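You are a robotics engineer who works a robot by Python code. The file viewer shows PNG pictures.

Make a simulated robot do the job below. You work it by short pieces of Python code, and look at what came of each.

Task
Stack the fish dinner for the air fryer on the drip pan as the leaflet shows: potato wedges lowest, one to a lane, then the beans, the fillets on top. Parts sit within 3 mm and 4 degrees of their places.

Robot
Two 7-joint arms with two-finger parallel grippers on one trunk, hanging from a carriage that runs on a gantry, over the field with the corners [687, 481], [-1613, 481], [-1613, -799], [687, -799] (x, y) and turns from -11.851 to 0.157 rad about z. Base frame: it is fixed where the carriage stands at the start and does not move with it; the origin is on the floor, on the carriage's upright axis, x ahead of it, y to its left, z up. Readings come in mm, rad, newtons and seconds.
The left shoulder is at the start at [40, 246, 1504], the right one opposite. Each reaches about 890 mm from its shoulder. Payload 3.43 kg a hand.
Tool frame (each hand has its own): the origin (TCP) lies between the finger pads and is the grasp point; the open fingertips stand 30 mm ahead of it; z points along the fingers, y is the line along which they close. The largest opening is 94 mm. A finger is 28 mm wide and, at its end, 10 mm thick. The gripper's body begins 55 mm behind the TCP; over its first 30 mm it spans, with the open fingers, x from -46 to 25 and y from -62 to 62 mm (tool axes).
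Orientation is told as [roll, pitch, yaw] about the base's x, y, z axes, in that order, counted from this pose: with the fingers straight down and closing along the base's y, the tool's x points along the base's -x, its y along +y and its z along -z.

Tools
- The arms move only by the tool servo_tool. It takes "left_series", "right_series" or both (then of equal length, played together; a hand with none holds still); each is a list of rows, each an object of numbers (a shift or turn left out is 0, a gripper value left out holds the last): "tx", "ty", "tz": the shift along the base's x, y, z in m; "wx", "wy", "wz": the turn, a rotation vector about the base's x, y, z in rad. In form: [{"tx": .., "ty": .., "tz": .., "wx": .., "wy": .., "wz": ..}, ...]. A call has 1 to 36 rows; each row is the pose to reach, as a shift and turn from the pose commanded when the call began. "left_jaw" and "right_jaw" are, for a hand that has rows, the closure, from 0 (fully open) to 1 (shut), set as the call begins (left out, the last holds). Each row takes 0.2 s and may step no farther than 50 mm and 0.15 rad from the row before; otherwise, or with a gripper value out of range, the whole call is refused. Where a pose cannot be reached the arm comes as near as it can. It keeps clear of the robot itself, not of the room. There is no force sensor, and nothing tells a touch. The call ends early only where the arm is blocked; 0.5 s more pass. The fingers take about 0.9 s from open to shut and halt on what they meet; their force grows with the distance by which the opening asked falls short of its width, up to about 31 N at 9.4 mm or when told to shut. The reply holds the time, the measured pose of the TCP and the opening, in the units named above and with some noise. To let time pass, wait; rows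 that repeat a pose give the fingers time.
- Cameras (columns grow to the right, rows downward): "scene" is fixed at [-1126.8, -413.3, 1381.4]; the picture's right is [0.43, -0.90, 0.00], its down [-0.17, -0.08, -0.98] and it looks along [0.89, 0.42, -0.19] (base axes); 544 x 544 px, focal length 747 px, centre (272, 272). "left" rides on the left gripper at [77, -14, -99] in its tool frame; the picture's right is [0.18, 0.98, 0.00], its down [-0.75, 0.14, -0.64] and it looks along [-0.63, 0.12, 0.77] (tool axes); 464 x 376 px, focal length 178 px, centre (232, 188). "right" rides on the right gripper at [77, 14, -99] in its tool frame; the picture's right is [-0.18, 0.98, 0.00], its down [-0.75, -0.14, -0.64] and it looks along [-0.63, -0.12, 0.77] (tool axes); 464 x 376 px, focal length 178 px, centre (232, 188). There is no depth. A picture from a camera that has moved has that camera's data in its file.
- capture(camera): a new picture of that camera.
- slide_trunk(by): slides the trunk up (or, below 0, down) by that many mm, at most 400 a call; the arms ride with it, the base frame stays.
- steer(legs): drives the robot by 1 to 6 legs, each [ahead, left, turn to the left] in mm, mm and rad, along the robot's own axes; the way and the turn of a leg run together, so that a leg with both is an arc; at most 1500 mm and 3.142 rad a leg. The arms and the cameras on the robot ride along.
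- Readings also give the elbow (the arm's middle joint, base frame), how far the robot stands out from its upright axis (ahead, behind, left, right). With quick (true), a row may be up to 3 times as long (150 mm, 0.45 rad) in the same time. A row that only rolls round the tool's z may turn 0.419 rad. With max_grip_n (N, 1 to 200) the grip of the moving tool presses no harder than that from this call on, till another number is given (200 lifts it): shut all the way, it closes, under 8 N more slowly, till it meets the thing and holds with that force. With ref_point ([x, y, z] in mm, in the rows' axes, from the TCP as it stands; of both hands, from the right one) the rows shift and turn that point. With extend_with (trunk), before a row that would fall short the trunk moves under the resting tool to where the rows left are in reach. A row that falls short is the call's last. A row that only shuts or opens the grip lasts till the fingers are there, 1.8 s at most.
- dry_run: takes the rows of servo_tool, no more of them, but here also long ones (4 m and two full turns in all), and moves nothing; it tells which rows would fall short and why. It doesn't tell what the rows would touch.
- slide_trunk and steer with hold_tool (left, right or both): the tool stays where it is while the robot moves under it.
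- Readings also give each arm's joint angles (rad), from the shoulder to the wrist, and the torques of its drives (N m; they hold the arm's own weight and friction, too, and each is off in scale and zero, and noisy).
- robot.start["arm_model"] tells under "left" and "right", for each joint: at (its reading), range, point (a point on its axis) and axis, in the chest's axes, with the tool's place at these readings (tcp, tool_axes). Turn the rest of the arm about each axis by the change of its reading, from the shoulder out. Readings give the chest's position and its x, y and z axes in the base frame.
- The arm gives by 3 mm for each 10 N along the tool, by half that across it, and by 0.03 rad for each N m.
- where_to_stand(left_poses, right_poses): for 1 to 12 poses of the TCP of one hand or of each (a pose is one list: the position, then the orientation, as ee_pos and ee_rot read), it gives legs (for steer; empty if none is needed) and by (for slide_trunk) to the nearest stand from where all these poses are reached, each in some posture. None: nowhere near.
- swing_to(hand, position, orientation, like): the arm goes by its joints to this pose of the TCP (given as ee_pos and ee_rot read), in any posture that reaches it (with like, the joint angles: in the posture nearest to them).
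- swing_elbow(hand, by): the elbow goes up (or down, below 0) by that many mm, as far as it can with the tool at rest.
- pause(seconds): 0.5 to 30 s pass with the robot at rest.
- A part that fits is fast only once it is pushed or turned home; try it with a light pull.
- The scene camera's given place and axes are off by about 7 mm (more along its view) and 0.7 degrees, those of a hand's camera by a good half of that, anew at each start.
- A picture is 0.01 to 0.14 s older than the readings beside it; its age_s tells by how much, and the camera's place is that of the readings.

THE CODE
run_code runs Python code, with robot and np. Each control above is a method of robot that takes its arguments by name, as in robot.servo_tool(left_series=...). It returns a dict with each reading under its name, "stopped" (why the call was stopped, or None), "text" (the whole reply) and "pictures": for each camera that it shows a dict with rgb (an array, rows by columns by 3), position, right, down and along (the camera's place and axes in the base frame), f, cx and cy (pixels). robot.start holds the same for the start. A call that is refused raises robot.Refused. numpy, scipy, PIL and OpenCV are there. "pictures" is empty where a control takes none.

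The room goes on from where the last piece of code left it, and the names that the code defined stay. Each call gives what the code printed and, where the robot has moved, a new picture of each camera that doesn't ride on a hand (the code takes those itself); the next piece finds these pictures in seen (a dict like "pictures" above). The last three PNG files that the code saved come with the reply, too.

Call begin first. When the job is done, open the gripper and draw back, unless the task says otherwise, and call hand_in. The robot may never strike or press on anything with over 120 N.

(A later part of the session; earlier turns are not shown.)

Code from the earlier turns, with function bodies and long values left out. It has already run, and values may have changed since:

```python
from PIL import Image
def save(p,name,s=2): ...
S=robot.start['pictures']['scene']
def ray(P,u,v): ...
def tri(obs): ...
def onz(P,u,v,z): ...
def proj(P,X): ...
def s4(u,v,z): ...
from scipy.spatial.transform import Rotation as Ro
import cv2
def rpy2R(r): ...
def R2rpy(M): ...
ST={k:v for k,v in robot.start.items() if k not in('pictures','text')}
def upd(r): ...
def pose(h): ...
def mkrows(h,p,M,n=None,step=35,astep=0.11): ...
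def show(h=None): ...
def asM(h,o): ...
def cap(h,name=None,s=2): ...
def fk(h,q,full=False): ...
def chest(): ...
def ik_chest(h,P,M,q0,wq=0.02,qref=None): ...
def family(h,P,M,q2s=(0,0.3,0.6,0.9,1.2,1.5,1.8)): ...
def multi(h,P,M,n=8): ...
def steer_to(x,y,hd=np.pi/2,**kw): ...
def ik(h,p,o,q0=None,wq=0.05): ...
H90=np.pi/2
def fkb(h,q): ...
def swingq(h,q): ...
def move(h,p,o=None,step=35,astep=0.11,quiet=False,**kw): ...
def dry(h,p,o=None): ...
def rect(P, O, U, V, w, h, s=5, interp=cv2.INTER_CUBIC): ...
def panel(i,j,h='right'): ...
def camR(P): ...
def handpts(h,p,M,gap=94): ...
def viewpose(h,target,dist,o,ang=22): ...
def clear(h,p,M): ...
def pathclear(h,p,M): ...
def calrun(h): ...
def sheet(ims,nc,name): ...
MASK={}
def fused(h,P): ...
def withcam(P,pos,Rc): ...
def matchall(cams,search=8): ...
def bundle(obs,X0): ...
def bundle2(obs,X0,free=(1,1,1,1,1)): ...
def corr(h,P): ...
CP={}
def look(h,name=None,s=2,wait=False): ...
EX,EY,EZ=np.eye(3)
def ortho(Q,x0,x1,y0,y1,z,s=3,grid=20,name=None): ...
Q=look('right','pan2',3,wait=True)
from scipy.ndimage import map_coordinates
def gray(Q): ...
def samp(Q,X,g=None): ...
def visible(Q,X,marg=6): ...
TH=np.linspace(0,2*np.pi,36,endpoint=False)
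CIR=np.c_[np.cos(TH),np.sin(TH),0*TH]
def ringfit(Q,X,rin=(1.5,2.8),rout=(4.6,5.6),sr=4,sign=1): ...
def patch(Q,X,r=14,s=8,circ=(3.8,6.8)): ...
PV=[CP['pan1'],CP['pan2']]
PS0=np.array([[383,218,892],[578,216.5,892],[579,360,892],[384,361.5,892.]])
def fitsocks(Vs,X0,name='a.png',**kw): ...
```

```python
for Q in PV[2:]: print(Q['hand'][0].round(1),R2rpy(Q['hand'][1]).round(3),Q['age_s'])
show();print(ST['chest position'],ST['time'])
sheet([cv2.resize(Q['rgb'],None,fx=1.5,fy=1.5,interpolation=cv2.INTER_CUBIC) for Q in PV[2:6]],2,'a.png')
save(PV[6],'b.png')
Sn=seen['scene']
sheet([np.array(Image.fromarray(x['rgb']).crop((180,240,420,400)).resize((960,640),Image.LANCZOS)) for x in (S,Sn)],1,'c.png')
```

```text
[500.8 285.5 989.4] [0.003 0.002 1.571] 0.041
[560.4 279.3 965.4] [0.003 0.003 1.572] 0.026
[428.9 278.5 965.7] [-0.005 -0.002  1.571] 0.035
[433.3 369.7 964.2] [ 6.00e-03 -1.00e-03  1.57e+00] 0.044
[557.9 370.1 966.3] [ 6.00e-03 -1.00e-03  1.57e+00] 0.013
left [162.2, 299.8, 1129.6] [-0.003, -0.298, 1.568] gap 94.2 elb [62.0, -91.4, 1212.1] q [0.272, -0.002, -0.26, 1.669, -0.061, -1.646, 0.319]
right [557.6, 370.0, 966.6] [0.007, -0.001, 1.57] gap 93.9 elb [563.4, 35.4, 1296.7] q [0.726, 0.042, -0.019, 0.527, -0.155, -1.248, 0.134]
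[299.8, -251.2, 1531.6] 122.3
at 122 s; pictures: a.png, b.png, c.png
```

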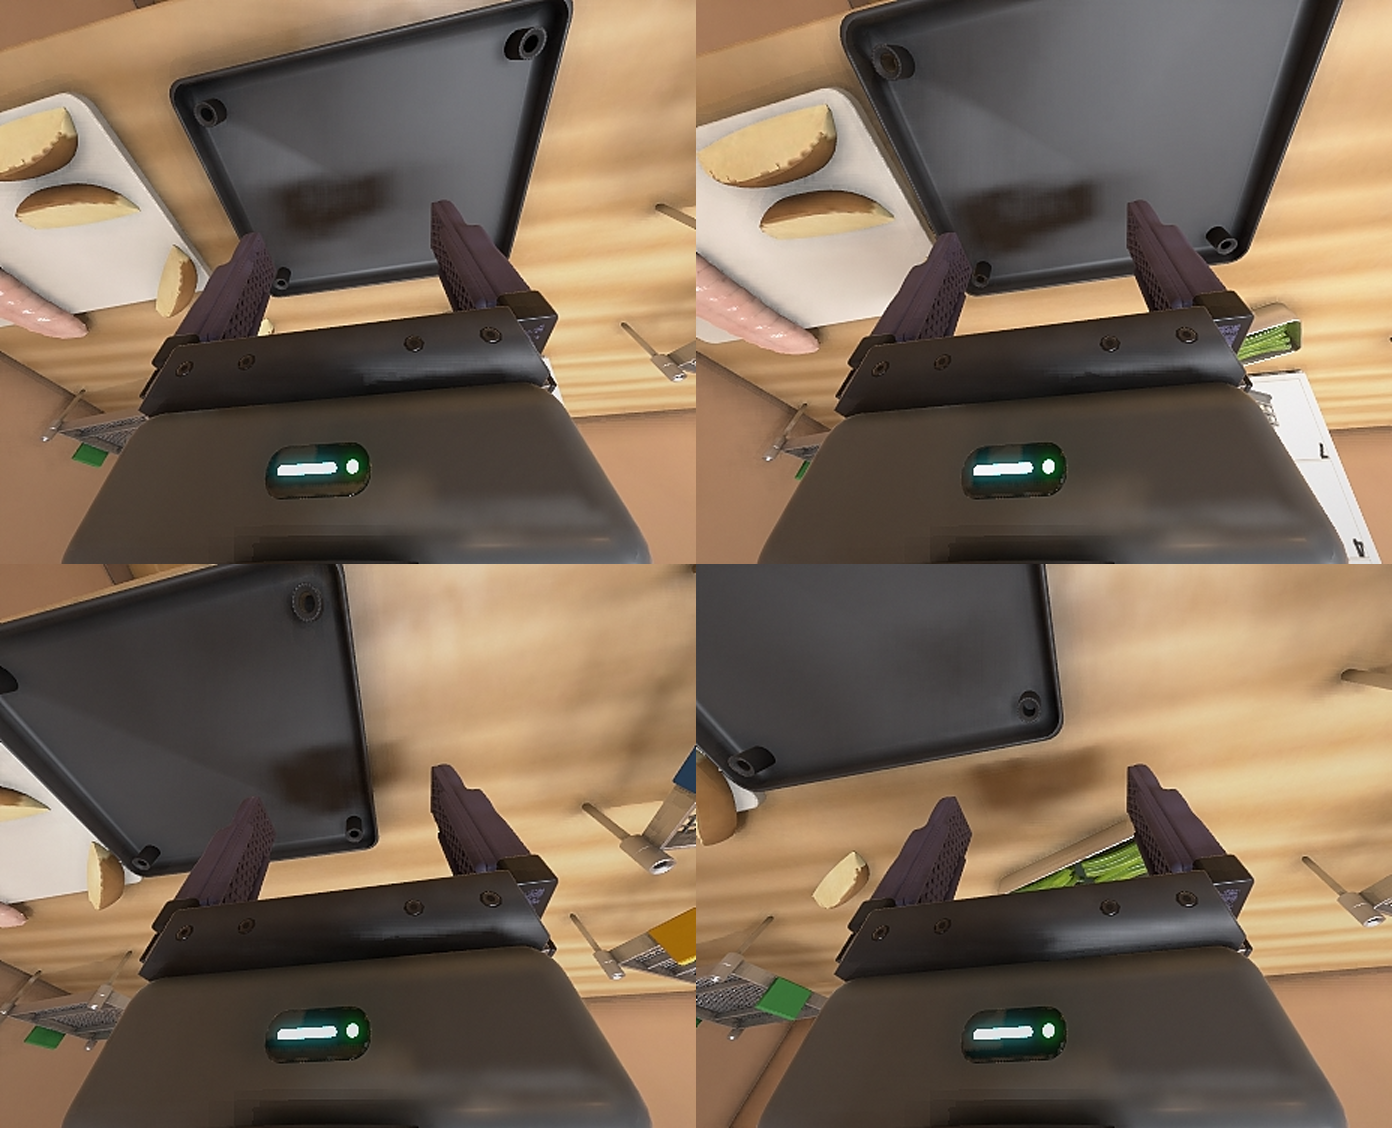

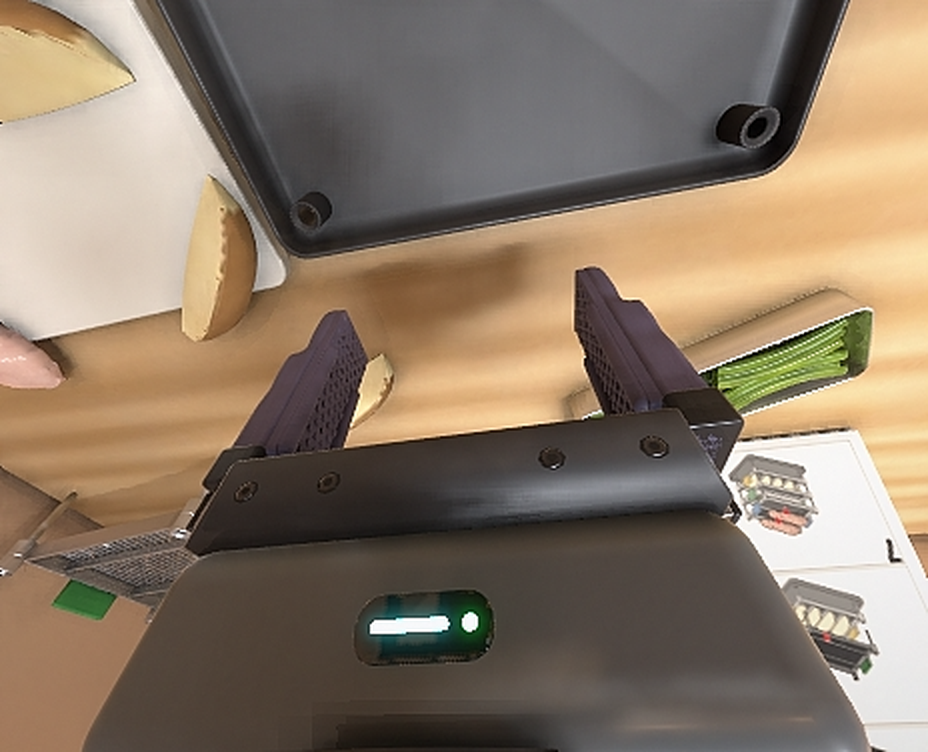

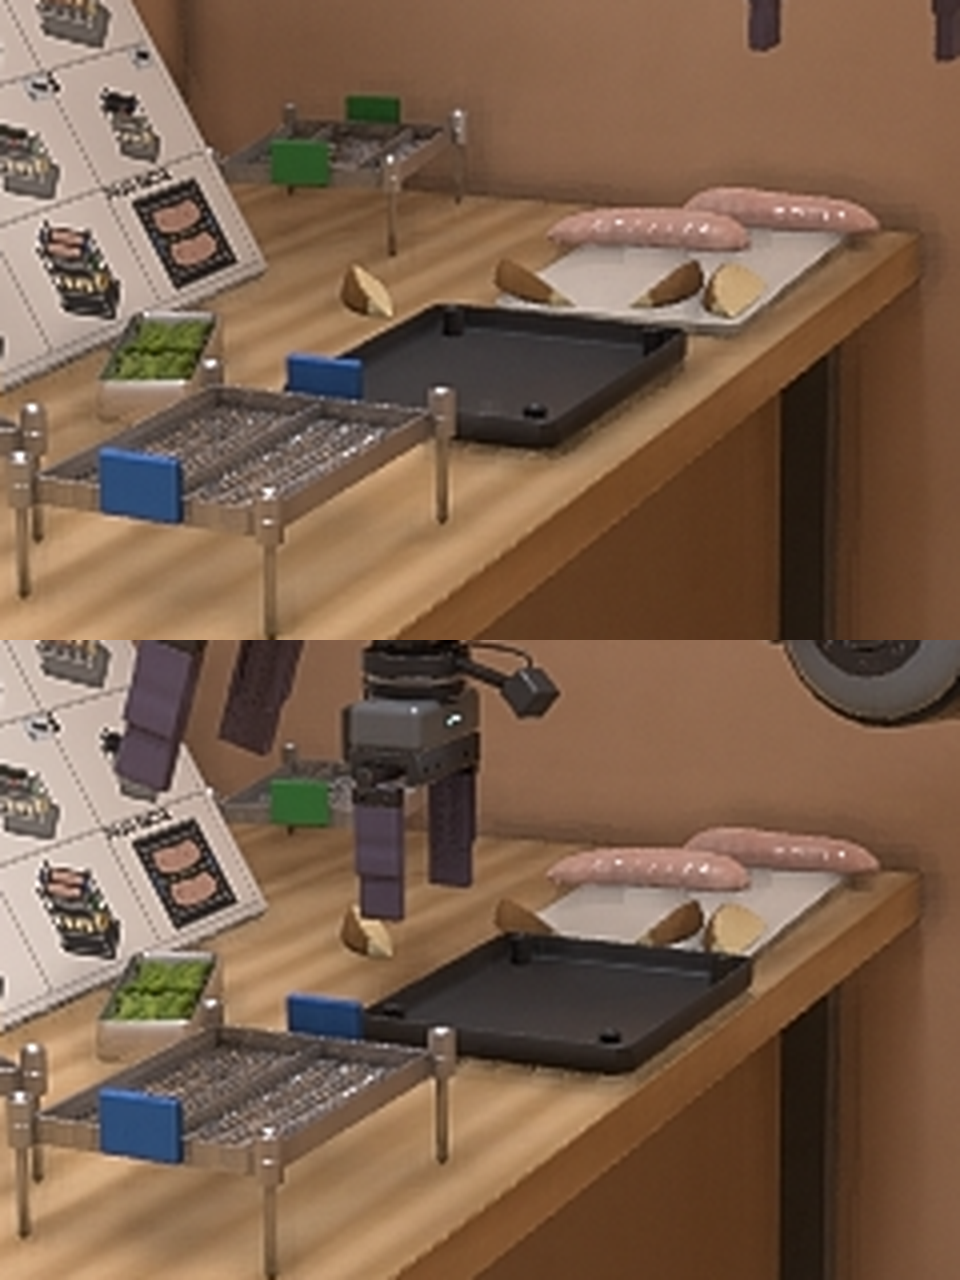

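```python
move('right',[540,260,1060],[0,0,H90])
Q=look('right',wait=True);PV2=PV[3:]+[Q]
ortho(Q,380,680,150,380,892,s=4,name='b');
```

```text
right [540.0, 262.2, 1059.0] [-0.008, -0.001, 1.57] gap 93.9 elb [541.3, -95.9, 1210.2] q [0.25, -0.028, 0.058, 1.515, -0.25, -1.766, 0.199]
at 124 s; pictures: scene, b.png
```

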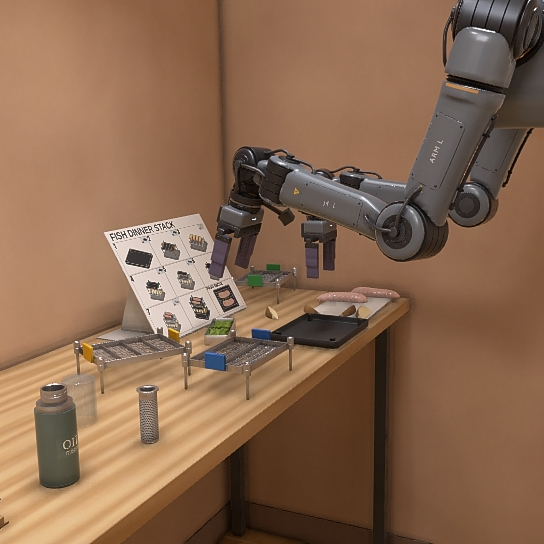

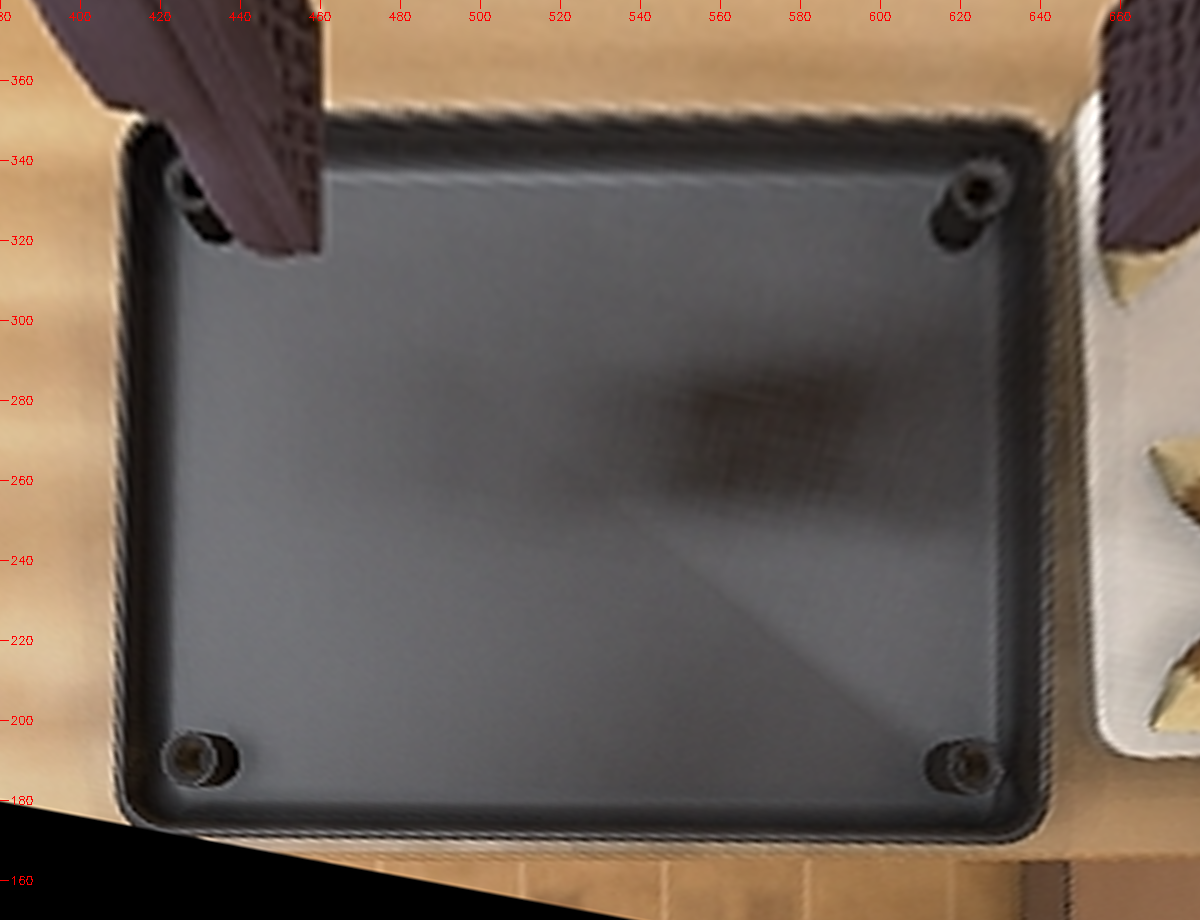

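```python
for p in ([600,255,965],[470,255,965]):
    move('right',p,[0,0,H90],quiet=True);PV2.append(look('right',wait=True))
PS=fitsocks(PV2,PS0+[45,-28,0])
```

```text
[430.9 190.1 892. ] 0.46    [426.9 190.1 892. ] 0.48    [429.6 194.  892. ] 0.32    [426.7 192.6 892. ] 0.28
 (array([429. , 191.6, 894. ]), [2.2, 2.1, 2.9, 2.1])
    [623.3 187.3 892. ] 0.33    [624.1 187.8 892. ] 0.33    [620.6 188.3 892. ] 0.26    [627.6 189.7 892. ] 0.32
 (array([619.7, 188.1, 900.4]), [0.2, 1.3, 0.9, 1.0])
    [625. 335. 892.] 0.68    [623.8 333.1 892. ] 0.11    [624.6 331.5 892. ] 0.15    [624.1 327.9 892. ] 0.44    [624.8 332.4 892. ] 0.9    [622.2 336.2 892. ] 1.03
 (array([621.7, 330.2, 896.1]), [1.6, 2.0, 1.4, 3.2, 1.5, 1.8])
    [425.4 336.6 892. ] 1.71    [433.2 335.7 892. ] 1.5    [433.  331.5 892. ] 0.63    [425.3 329.8 892. ] 1.68    [430.9 335.2 892. ] 0.27    [430.2 338.1 892. ] 1.54
 (array([432.3, 329.6, 899.8]), [1.4, 0.1, 0.1, 2.3, 4.1, 1.2])
at 128 s; pictures: scene, a.png
```

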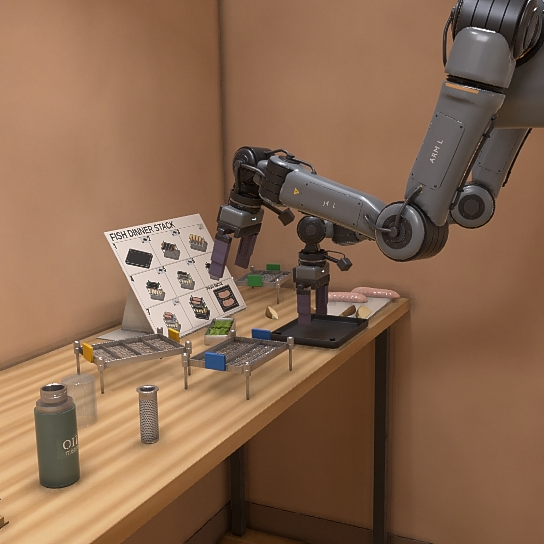

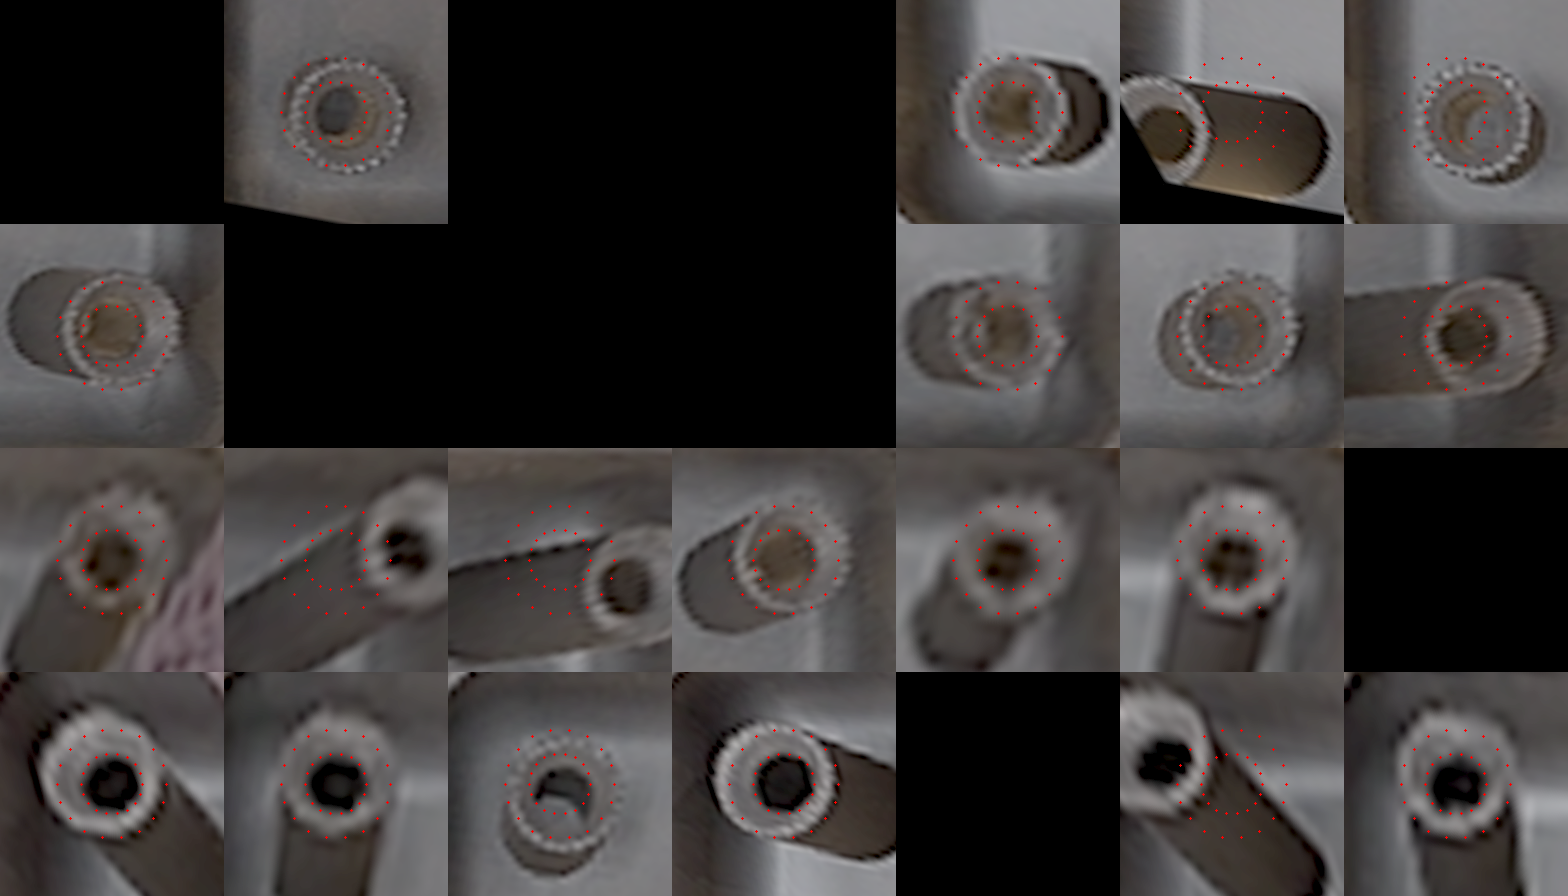

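```python
RIM=dict(rin=(4.4,7.8),rout=(6.0,),sr=3.5)
PS=fitsocks(PV2,np.array([[433,190.5,902],[620,188.3,902],[621,327,902],[433,329,902.]]),**RIM)
```

```text
[431.1 189.9 902. ] 0.21    [430.6 190.  902. ] 0.24    [428.9 190.3 902. ] 0.2    [430.2 190.7 902. ] 0.23
 (array([430.9, 190.1, 904. ]), [0.1, 0.5, 0.1, 0.5])
    [619.7 188.8 902. ] 0.19    [620.2 187.5 902. ] 0.07    [619.  188.2 902. ] 0.14    [621.2 188.7 902. ] 0.35
 (array([618.9, 188.2, 904.2]), [0.7, 0.9, 0.4, 0.3])
    [621.  328.8 902. ] 0.17    [622.2 327.8 902. ] 0.32    [622.9 326.2 902. ] 0.31    [620.4 326.2 902. ] 0.17    [621.6 327.5 902. ] 0.21    [620.6 328.5 902. ] 0.31
 (array([619.8, 326. , 904.6]), [0.7, 0.5, 0.4, 0.6, 0.8, 0.2])
    [430.8 330.1 902. ] 0.72    [432.1 329.5 902. ] 0.26    [432.8 328.1 902. ] 0.12    [430.6 328.3 902. ] 0.63    [429.7 330.1 902. ] 0.69    [431.5 330.2 902. ] 0.38
 (array([432.2, 327.8, 904.5]), [0.5, 0.4, 0.5, 0.1, 0.2, 0.3])
at 128 s; pictures: a.png
```

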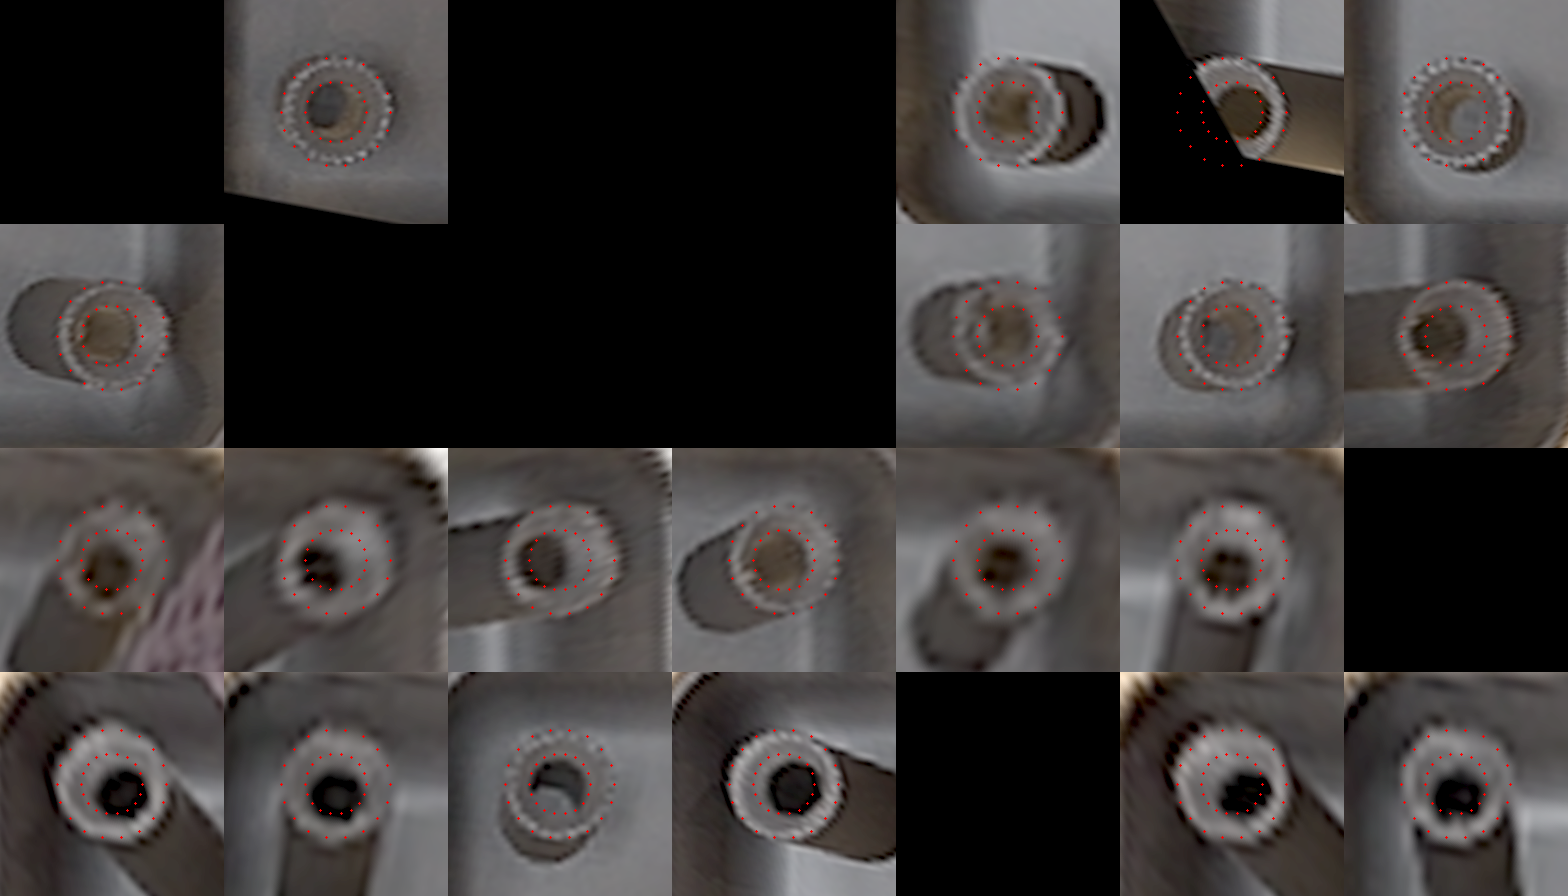

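```python
move('right',[500,290,1070],[0,0,H90])
steer_to(-30,-250)
move('right',[165,270,1060],[0,0,H90])
B1=look('right','b1',3,wait=True)
steer_to(-80,-60)
move('right',[100,470,1060],[0,0,H90])
Y1=look('right','y1',3,wait=True)
ortho(Y1,-60,260,350,640,945,s=3,name='a');
```

```text
right [498.3, 288.4, 1071.4] [0.0, -0.003, 1.571] gap 93.9 elb [529.9, -71.7, 1224.5] q [0.333, -0.047, -0.037, 1.429, -0.169, -1.765, 0.218]
robot [-34.3, -250.0, 1.577] [-34.7, -249.3, 1531.7]
right [165.1, 270.4, 1059.9] [0.0, -0.004, 1.574] gap 93.9 elb [196.6, -91.0, 1214.9] q [0.269, -0.042, -0.038, 1.487, -0.171, -1.756, 0.22]
robot [-80.5, -59.5, 1.569] [-78.8, -58.7, 1531.4]
right [101.3, 470.2, 1059.9] [-0.003, -0.001, 1.569] gap 93.9 elb [147.2, 112.2, 1217.3] q [0.304, -0.052, -0.082, 1.438, -0.157, -1.745, 0.25]
at 136 s; pictures: scene, b1.png, y1.png, a.png
```

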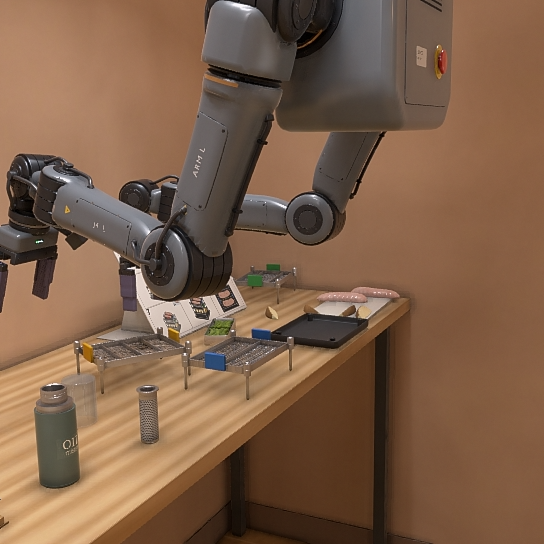

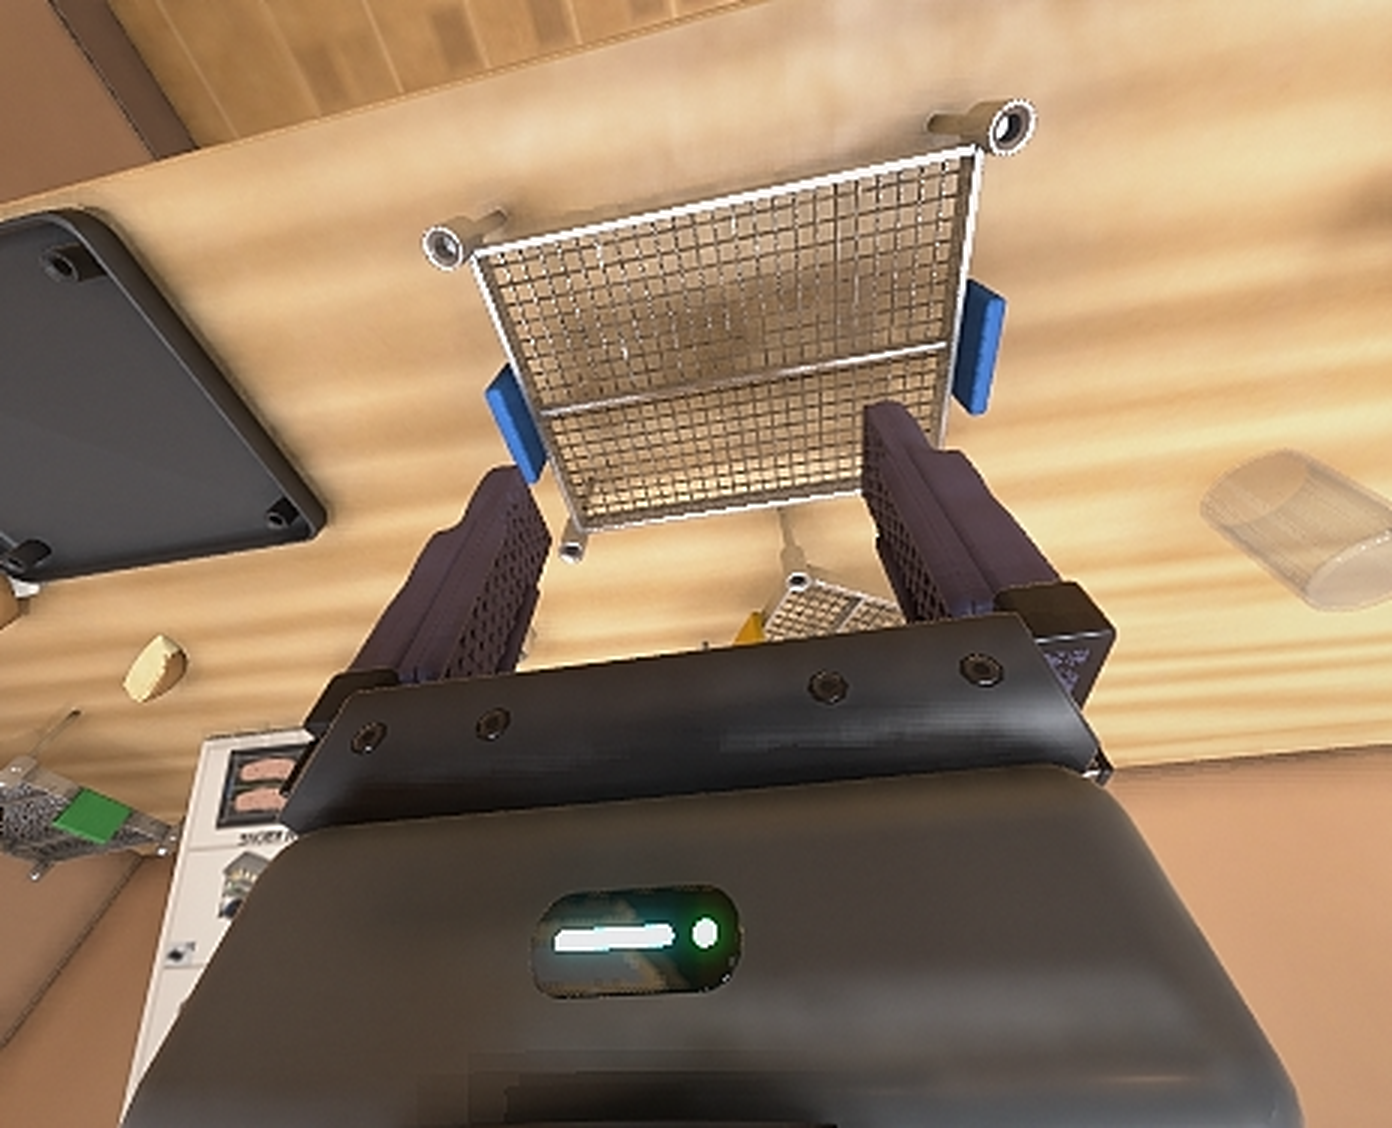

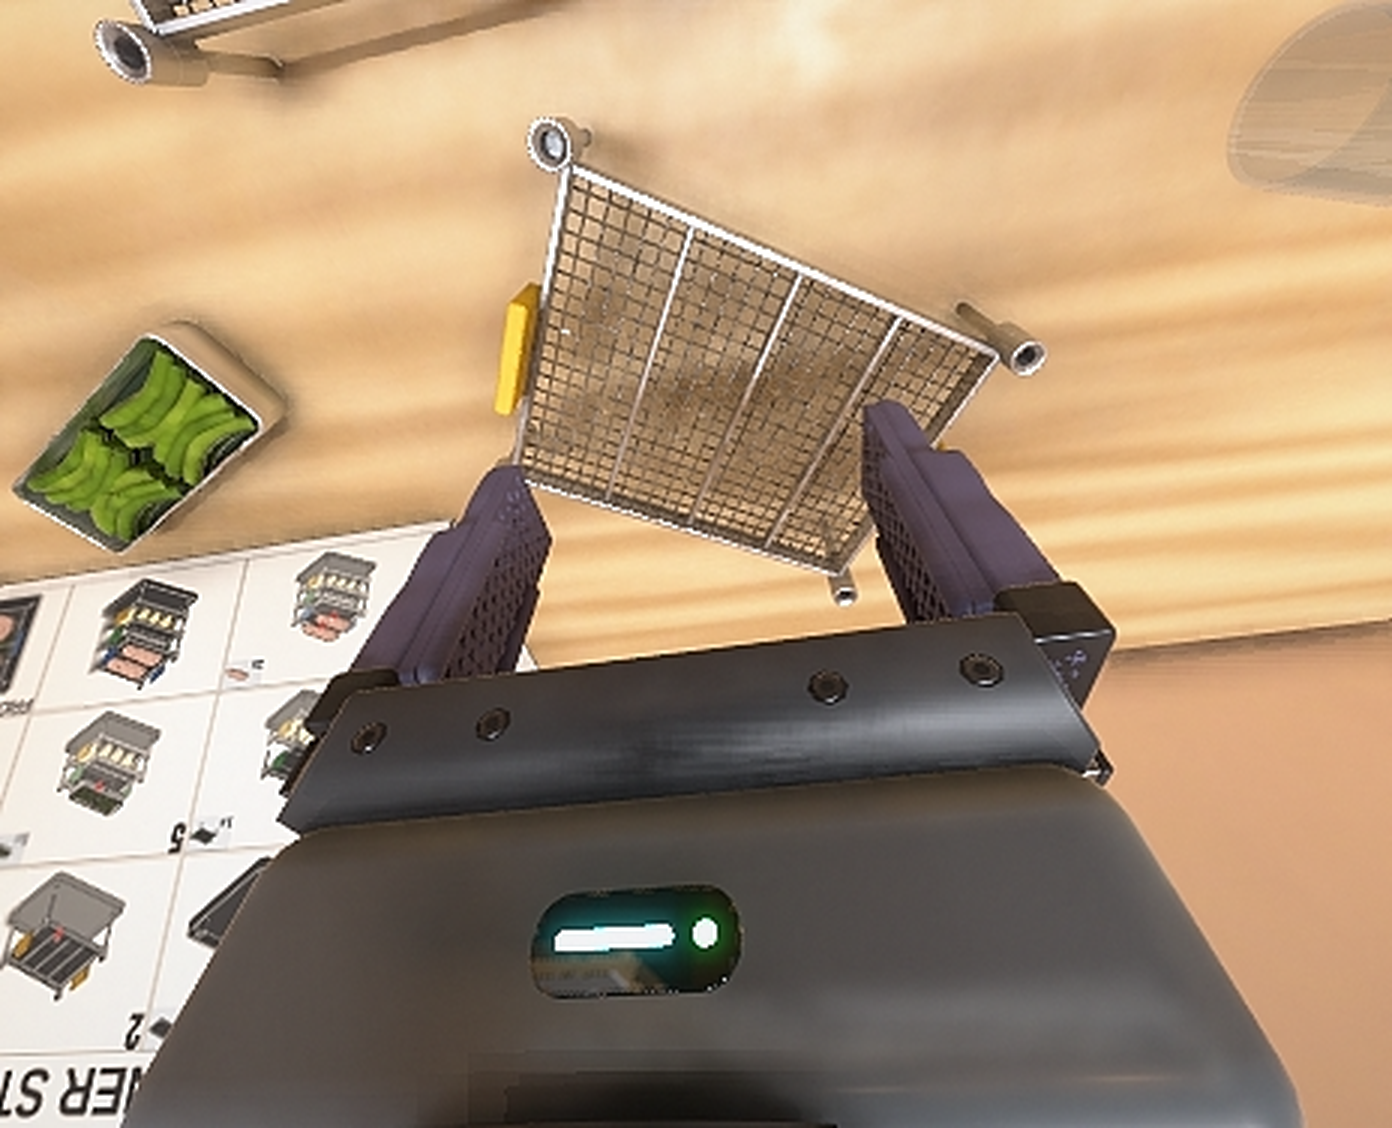

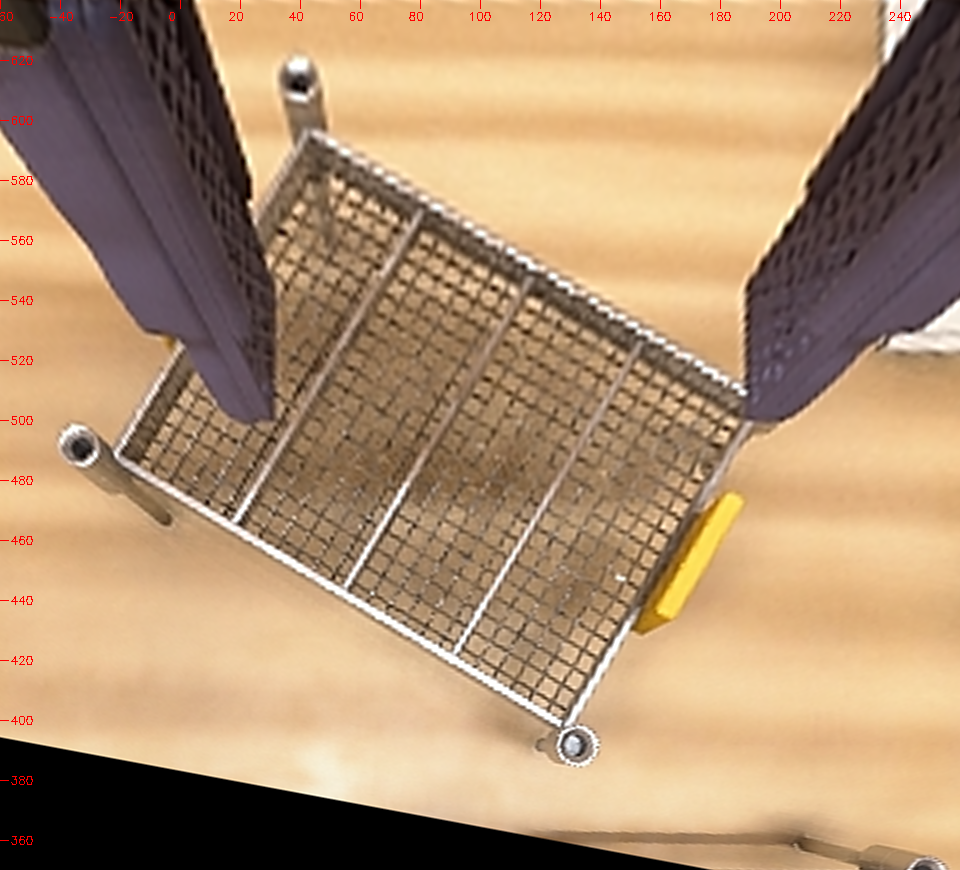

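```python
YA=np.radians(-31.3);YC=np.array([86,500,0.])
def Rz(a): return Ro.from_rotvec([0,0,a]).as_matrix()
YV=[Y1]
def rel(C,A,v): return np.array([C[0],C[1],0.])+Rz(A)@np.array(v,float)
for v,o in (([0,0,1020],[0,0,H90+YA]),([60,-10,1010],[0,0,H90+YA]),([-50,-10,1010],[0,0,H90+YA]),([-10,0,1010],[0.6,-0.2,H90+YA])):
    move('right',rel(YC,YA,v),o,quiet=True);YV.append(look('right',wait=True))
save(YV[1],'b.png',3);save(YV[4],'c.png',3)
def socks(C,A,z): return np.array([rel(C,A,[x,y,z]) for x,y in((-94,-69),(94,-69),(94,69),(-94,69))])
YS=fitsocks(YV,socks(YC,YA,951),rin=(4.2,),rout=(5.8,),sr=5)
```

```text
[-30.6 488.3 951. ] 0.38    [-29.7 488.5 951. ] 0.48    [-29.5 488.7 951. ] 0.47    [-30.1 487.4 951. ] 0.41    [-30.9 489.5 951. ] 0.34
 (array([-29.4, 487.8, 952.5]), [0.4, 0.4, 0.8, 0.9, 0.6])
    [131.  391.4 951. ] 0.48    [131.9 391.5 951. ] 0.47    [131.9 391.7 951. ] 0.45    [131.  390.2 951. ] 0.37
 (array([131.1, 391.3, 951.7]), [0.3, 0.5, 0.7, 1.1])
    [203.  510.3 951. ] 0.25    [ 40.6 607.2 951. ] 0.21    [ 41.3 607.2 951. ] 0.17    [ 39.2 606.3 951. ] 0.27    [ 39.7 608.7 951. ] 0.15
 (array([ 40.3, 608.1, 950.2]), [0.2, 0.9, 1.0, 1.1])
at 144 s; pictures: scene, b.png, c.png, a.png
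```

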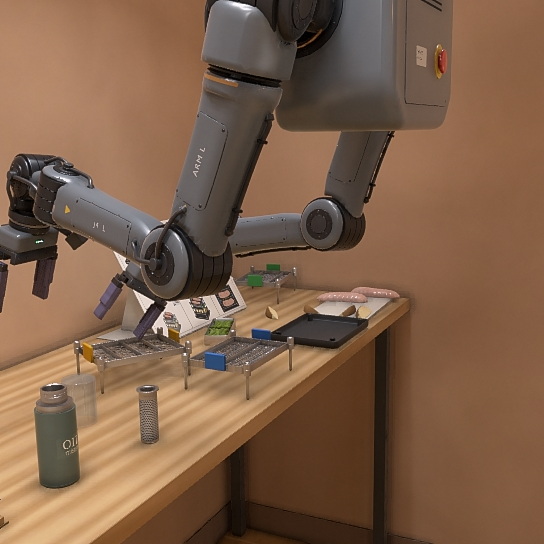

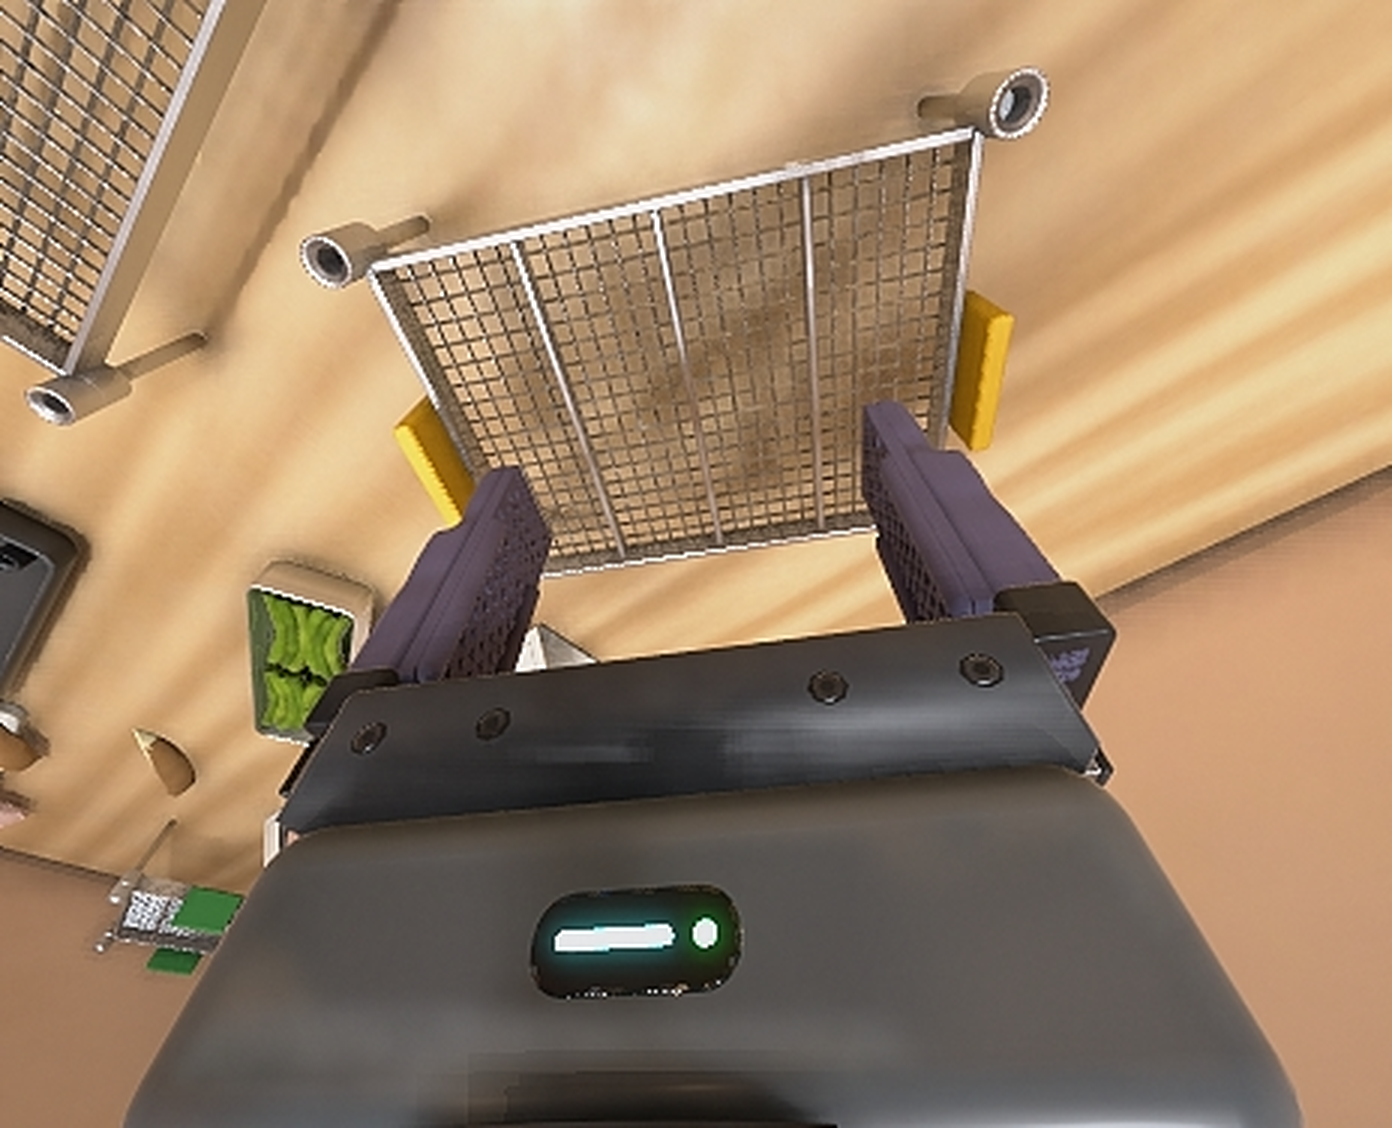

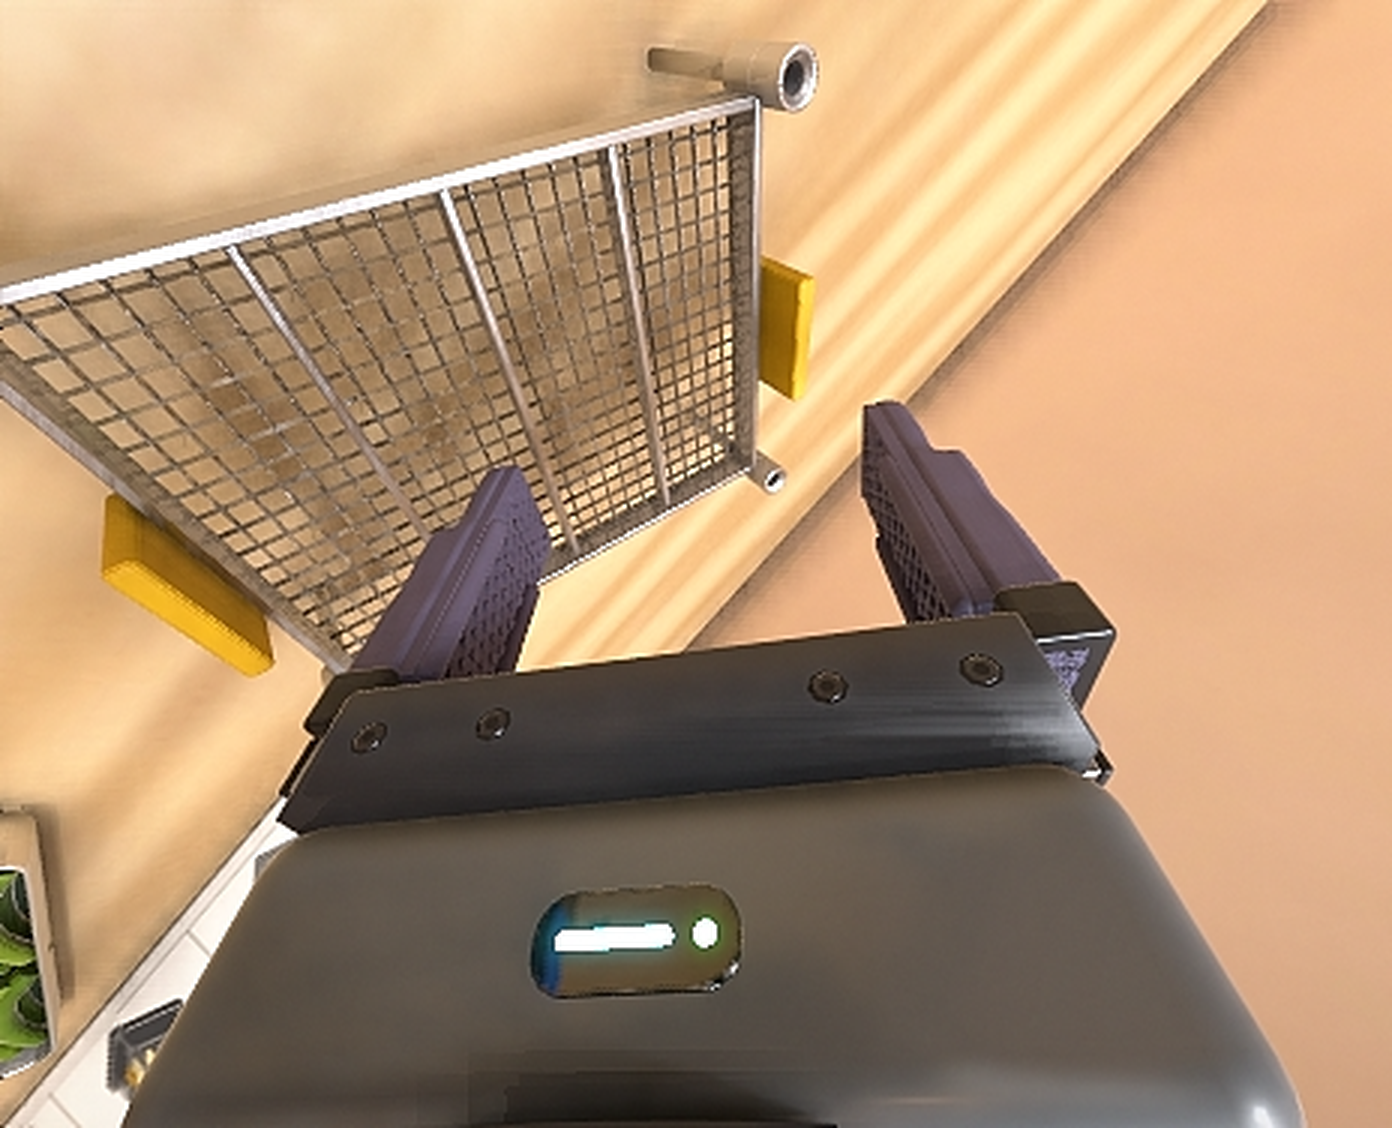

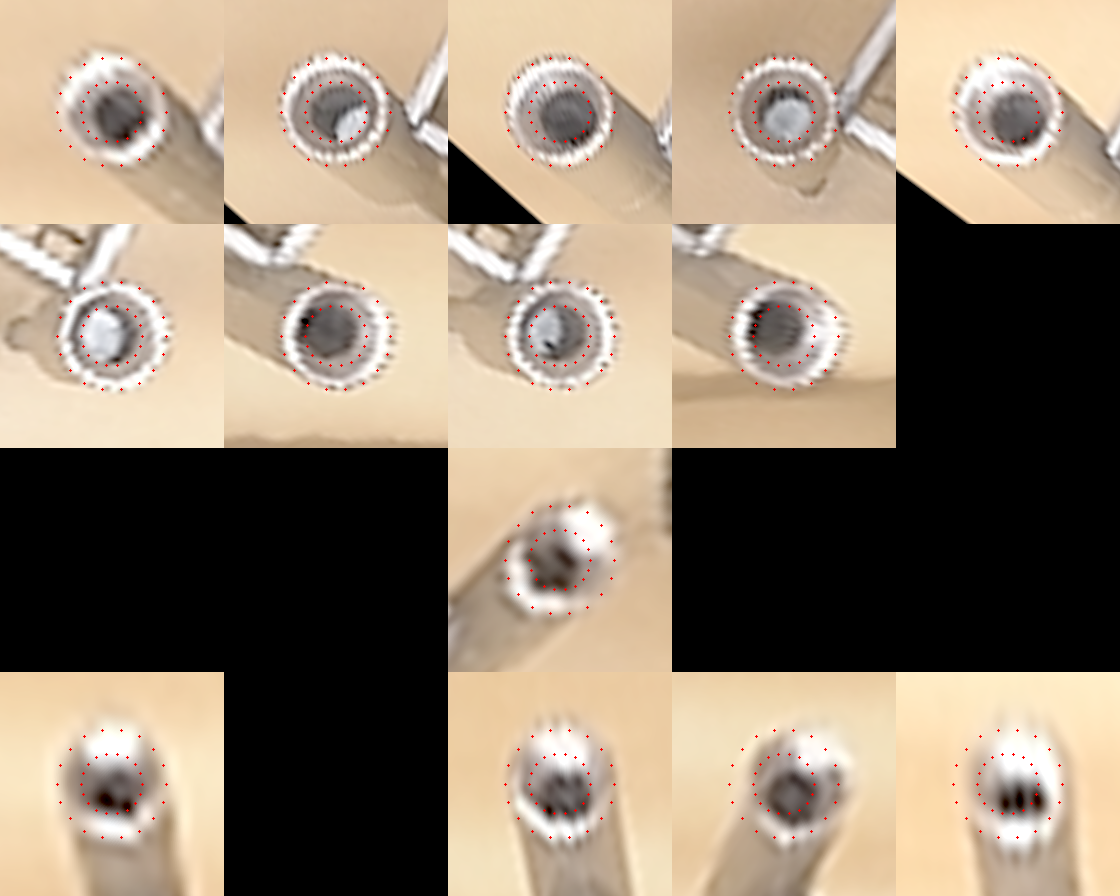

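```python
def fitrect(Xs,idx):
    m=np.array([(-94,-69),(94,-69),(94,69),(-94,69)],float)[idx];X=np.array(Xs)[:,:2]
    a=m-m.mean(0);b=X-X.mean(0)
    A=np.arctan2((a[:,0]*b[:,1]-a[:,1]*b[:,0]).sum(),(a*b).sum())
    C=X.mean(0)-Rz(A)[:2,:2]@m.mean(0)
    print('C',C.round(2),'A',round(A,4),'res',(X-(m@Rz(A)[:2,:2].T+C)).round(1).tolist());return np.r_[C,0],A
YC,YA=fitrect(YS[[0,1,3]],[0,1,3]);PC,PA=fitrect(PS,[0,1,2,3])
def loc(X,C,A): return (Rz(-A)@(np.array(X)-C)).round(1)
for n,a,b in (('frame',(975,133),(755,100)),('foot',(920,105),(650,58)),('tabtop',(1012,318),(814,278)),('tabtop2',(395,428),(102,572)),('divfar',(719,541),(577,553))):
    t=tri([(YV[1],a[0]/3,a[1]/3),(YV[4],b[0]/3,b[1]/3)]);print(n,loc(t[0],YC,YA),t[1])
ux,uy=Rz(YA)[:,0],Rz(YA)[:,1]
# plane sweep for mesh
for z in range(924,944,2):
    ims=[rect(Q,rel(YC,YA,[-35,-50,z]),ux,uy,28,45,s=3).astype(float).mean(2) for Q in YV[1:5]]
    ims=[i-cv2.GaussianBlur(i,(0,0),5) for i in ims]
    print(z,np.mean([np.corrcoef(ims[0].ravel(),i.ravel())[0,1] for i in ims[1:]]).round(2),end='; ')
def vside(Q,O,U,w,z0,z1,s=10):
    im=rect(Q,[O[0],O[1],z0],U,EZ,w,z1-z0,s=s).copy()
    for z in range(z0,z1,5):
        v=int((z1-z)*s);cv2.line(im,(0,v),(12,v),(255,0,0),1);cv2.putText(im,str(z),(14,v+4),0,0.4,(255,0,0),1)
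    return im
sheet([vside(YV[2],rel(YC,YA,[1,-65,0]),uy,130,915,960),vside(YV[4],rel(YC,YA,[1,-65,0]),uy,130,915,960),vside(YV[4],rel(YC,YA,[-86,-65,0]),uy,130,915,960)],1,'a.png')
```

```text
C [ 86.03 499.42] A -0.5383 res [[0.7, -0.6], [-0.3, -0.7], [-0.4, 1.2]]
C [525.45 258.02] A -0.0092 res [[0.1, 0.2], [0.1, 0.0], [-0.3, -0.2], [0.1, -0.1]]
frame [-87.7 -64.3 942.5] [0.3, 0.3]
foot [-90.6 -69.6 885.9] [0.1, 0.1]
tabtop [-96.5 -21.1 961.8] [0.3, 0.3]
tabtop2 [ 97.  -21.7 959.9] [0.0, 0.0]
divfar [9.000e-01 5.950e+01 9.411e+02] [0.3, 0.3]
924 -0.14; 926 0.02; 928 0.23; 930 0.24; 932 0.04; 934 -0.15; 936 -0.14; 938 0.0; 940 0.09; 942 0.06;
at 144 s; pictures: a.png
```

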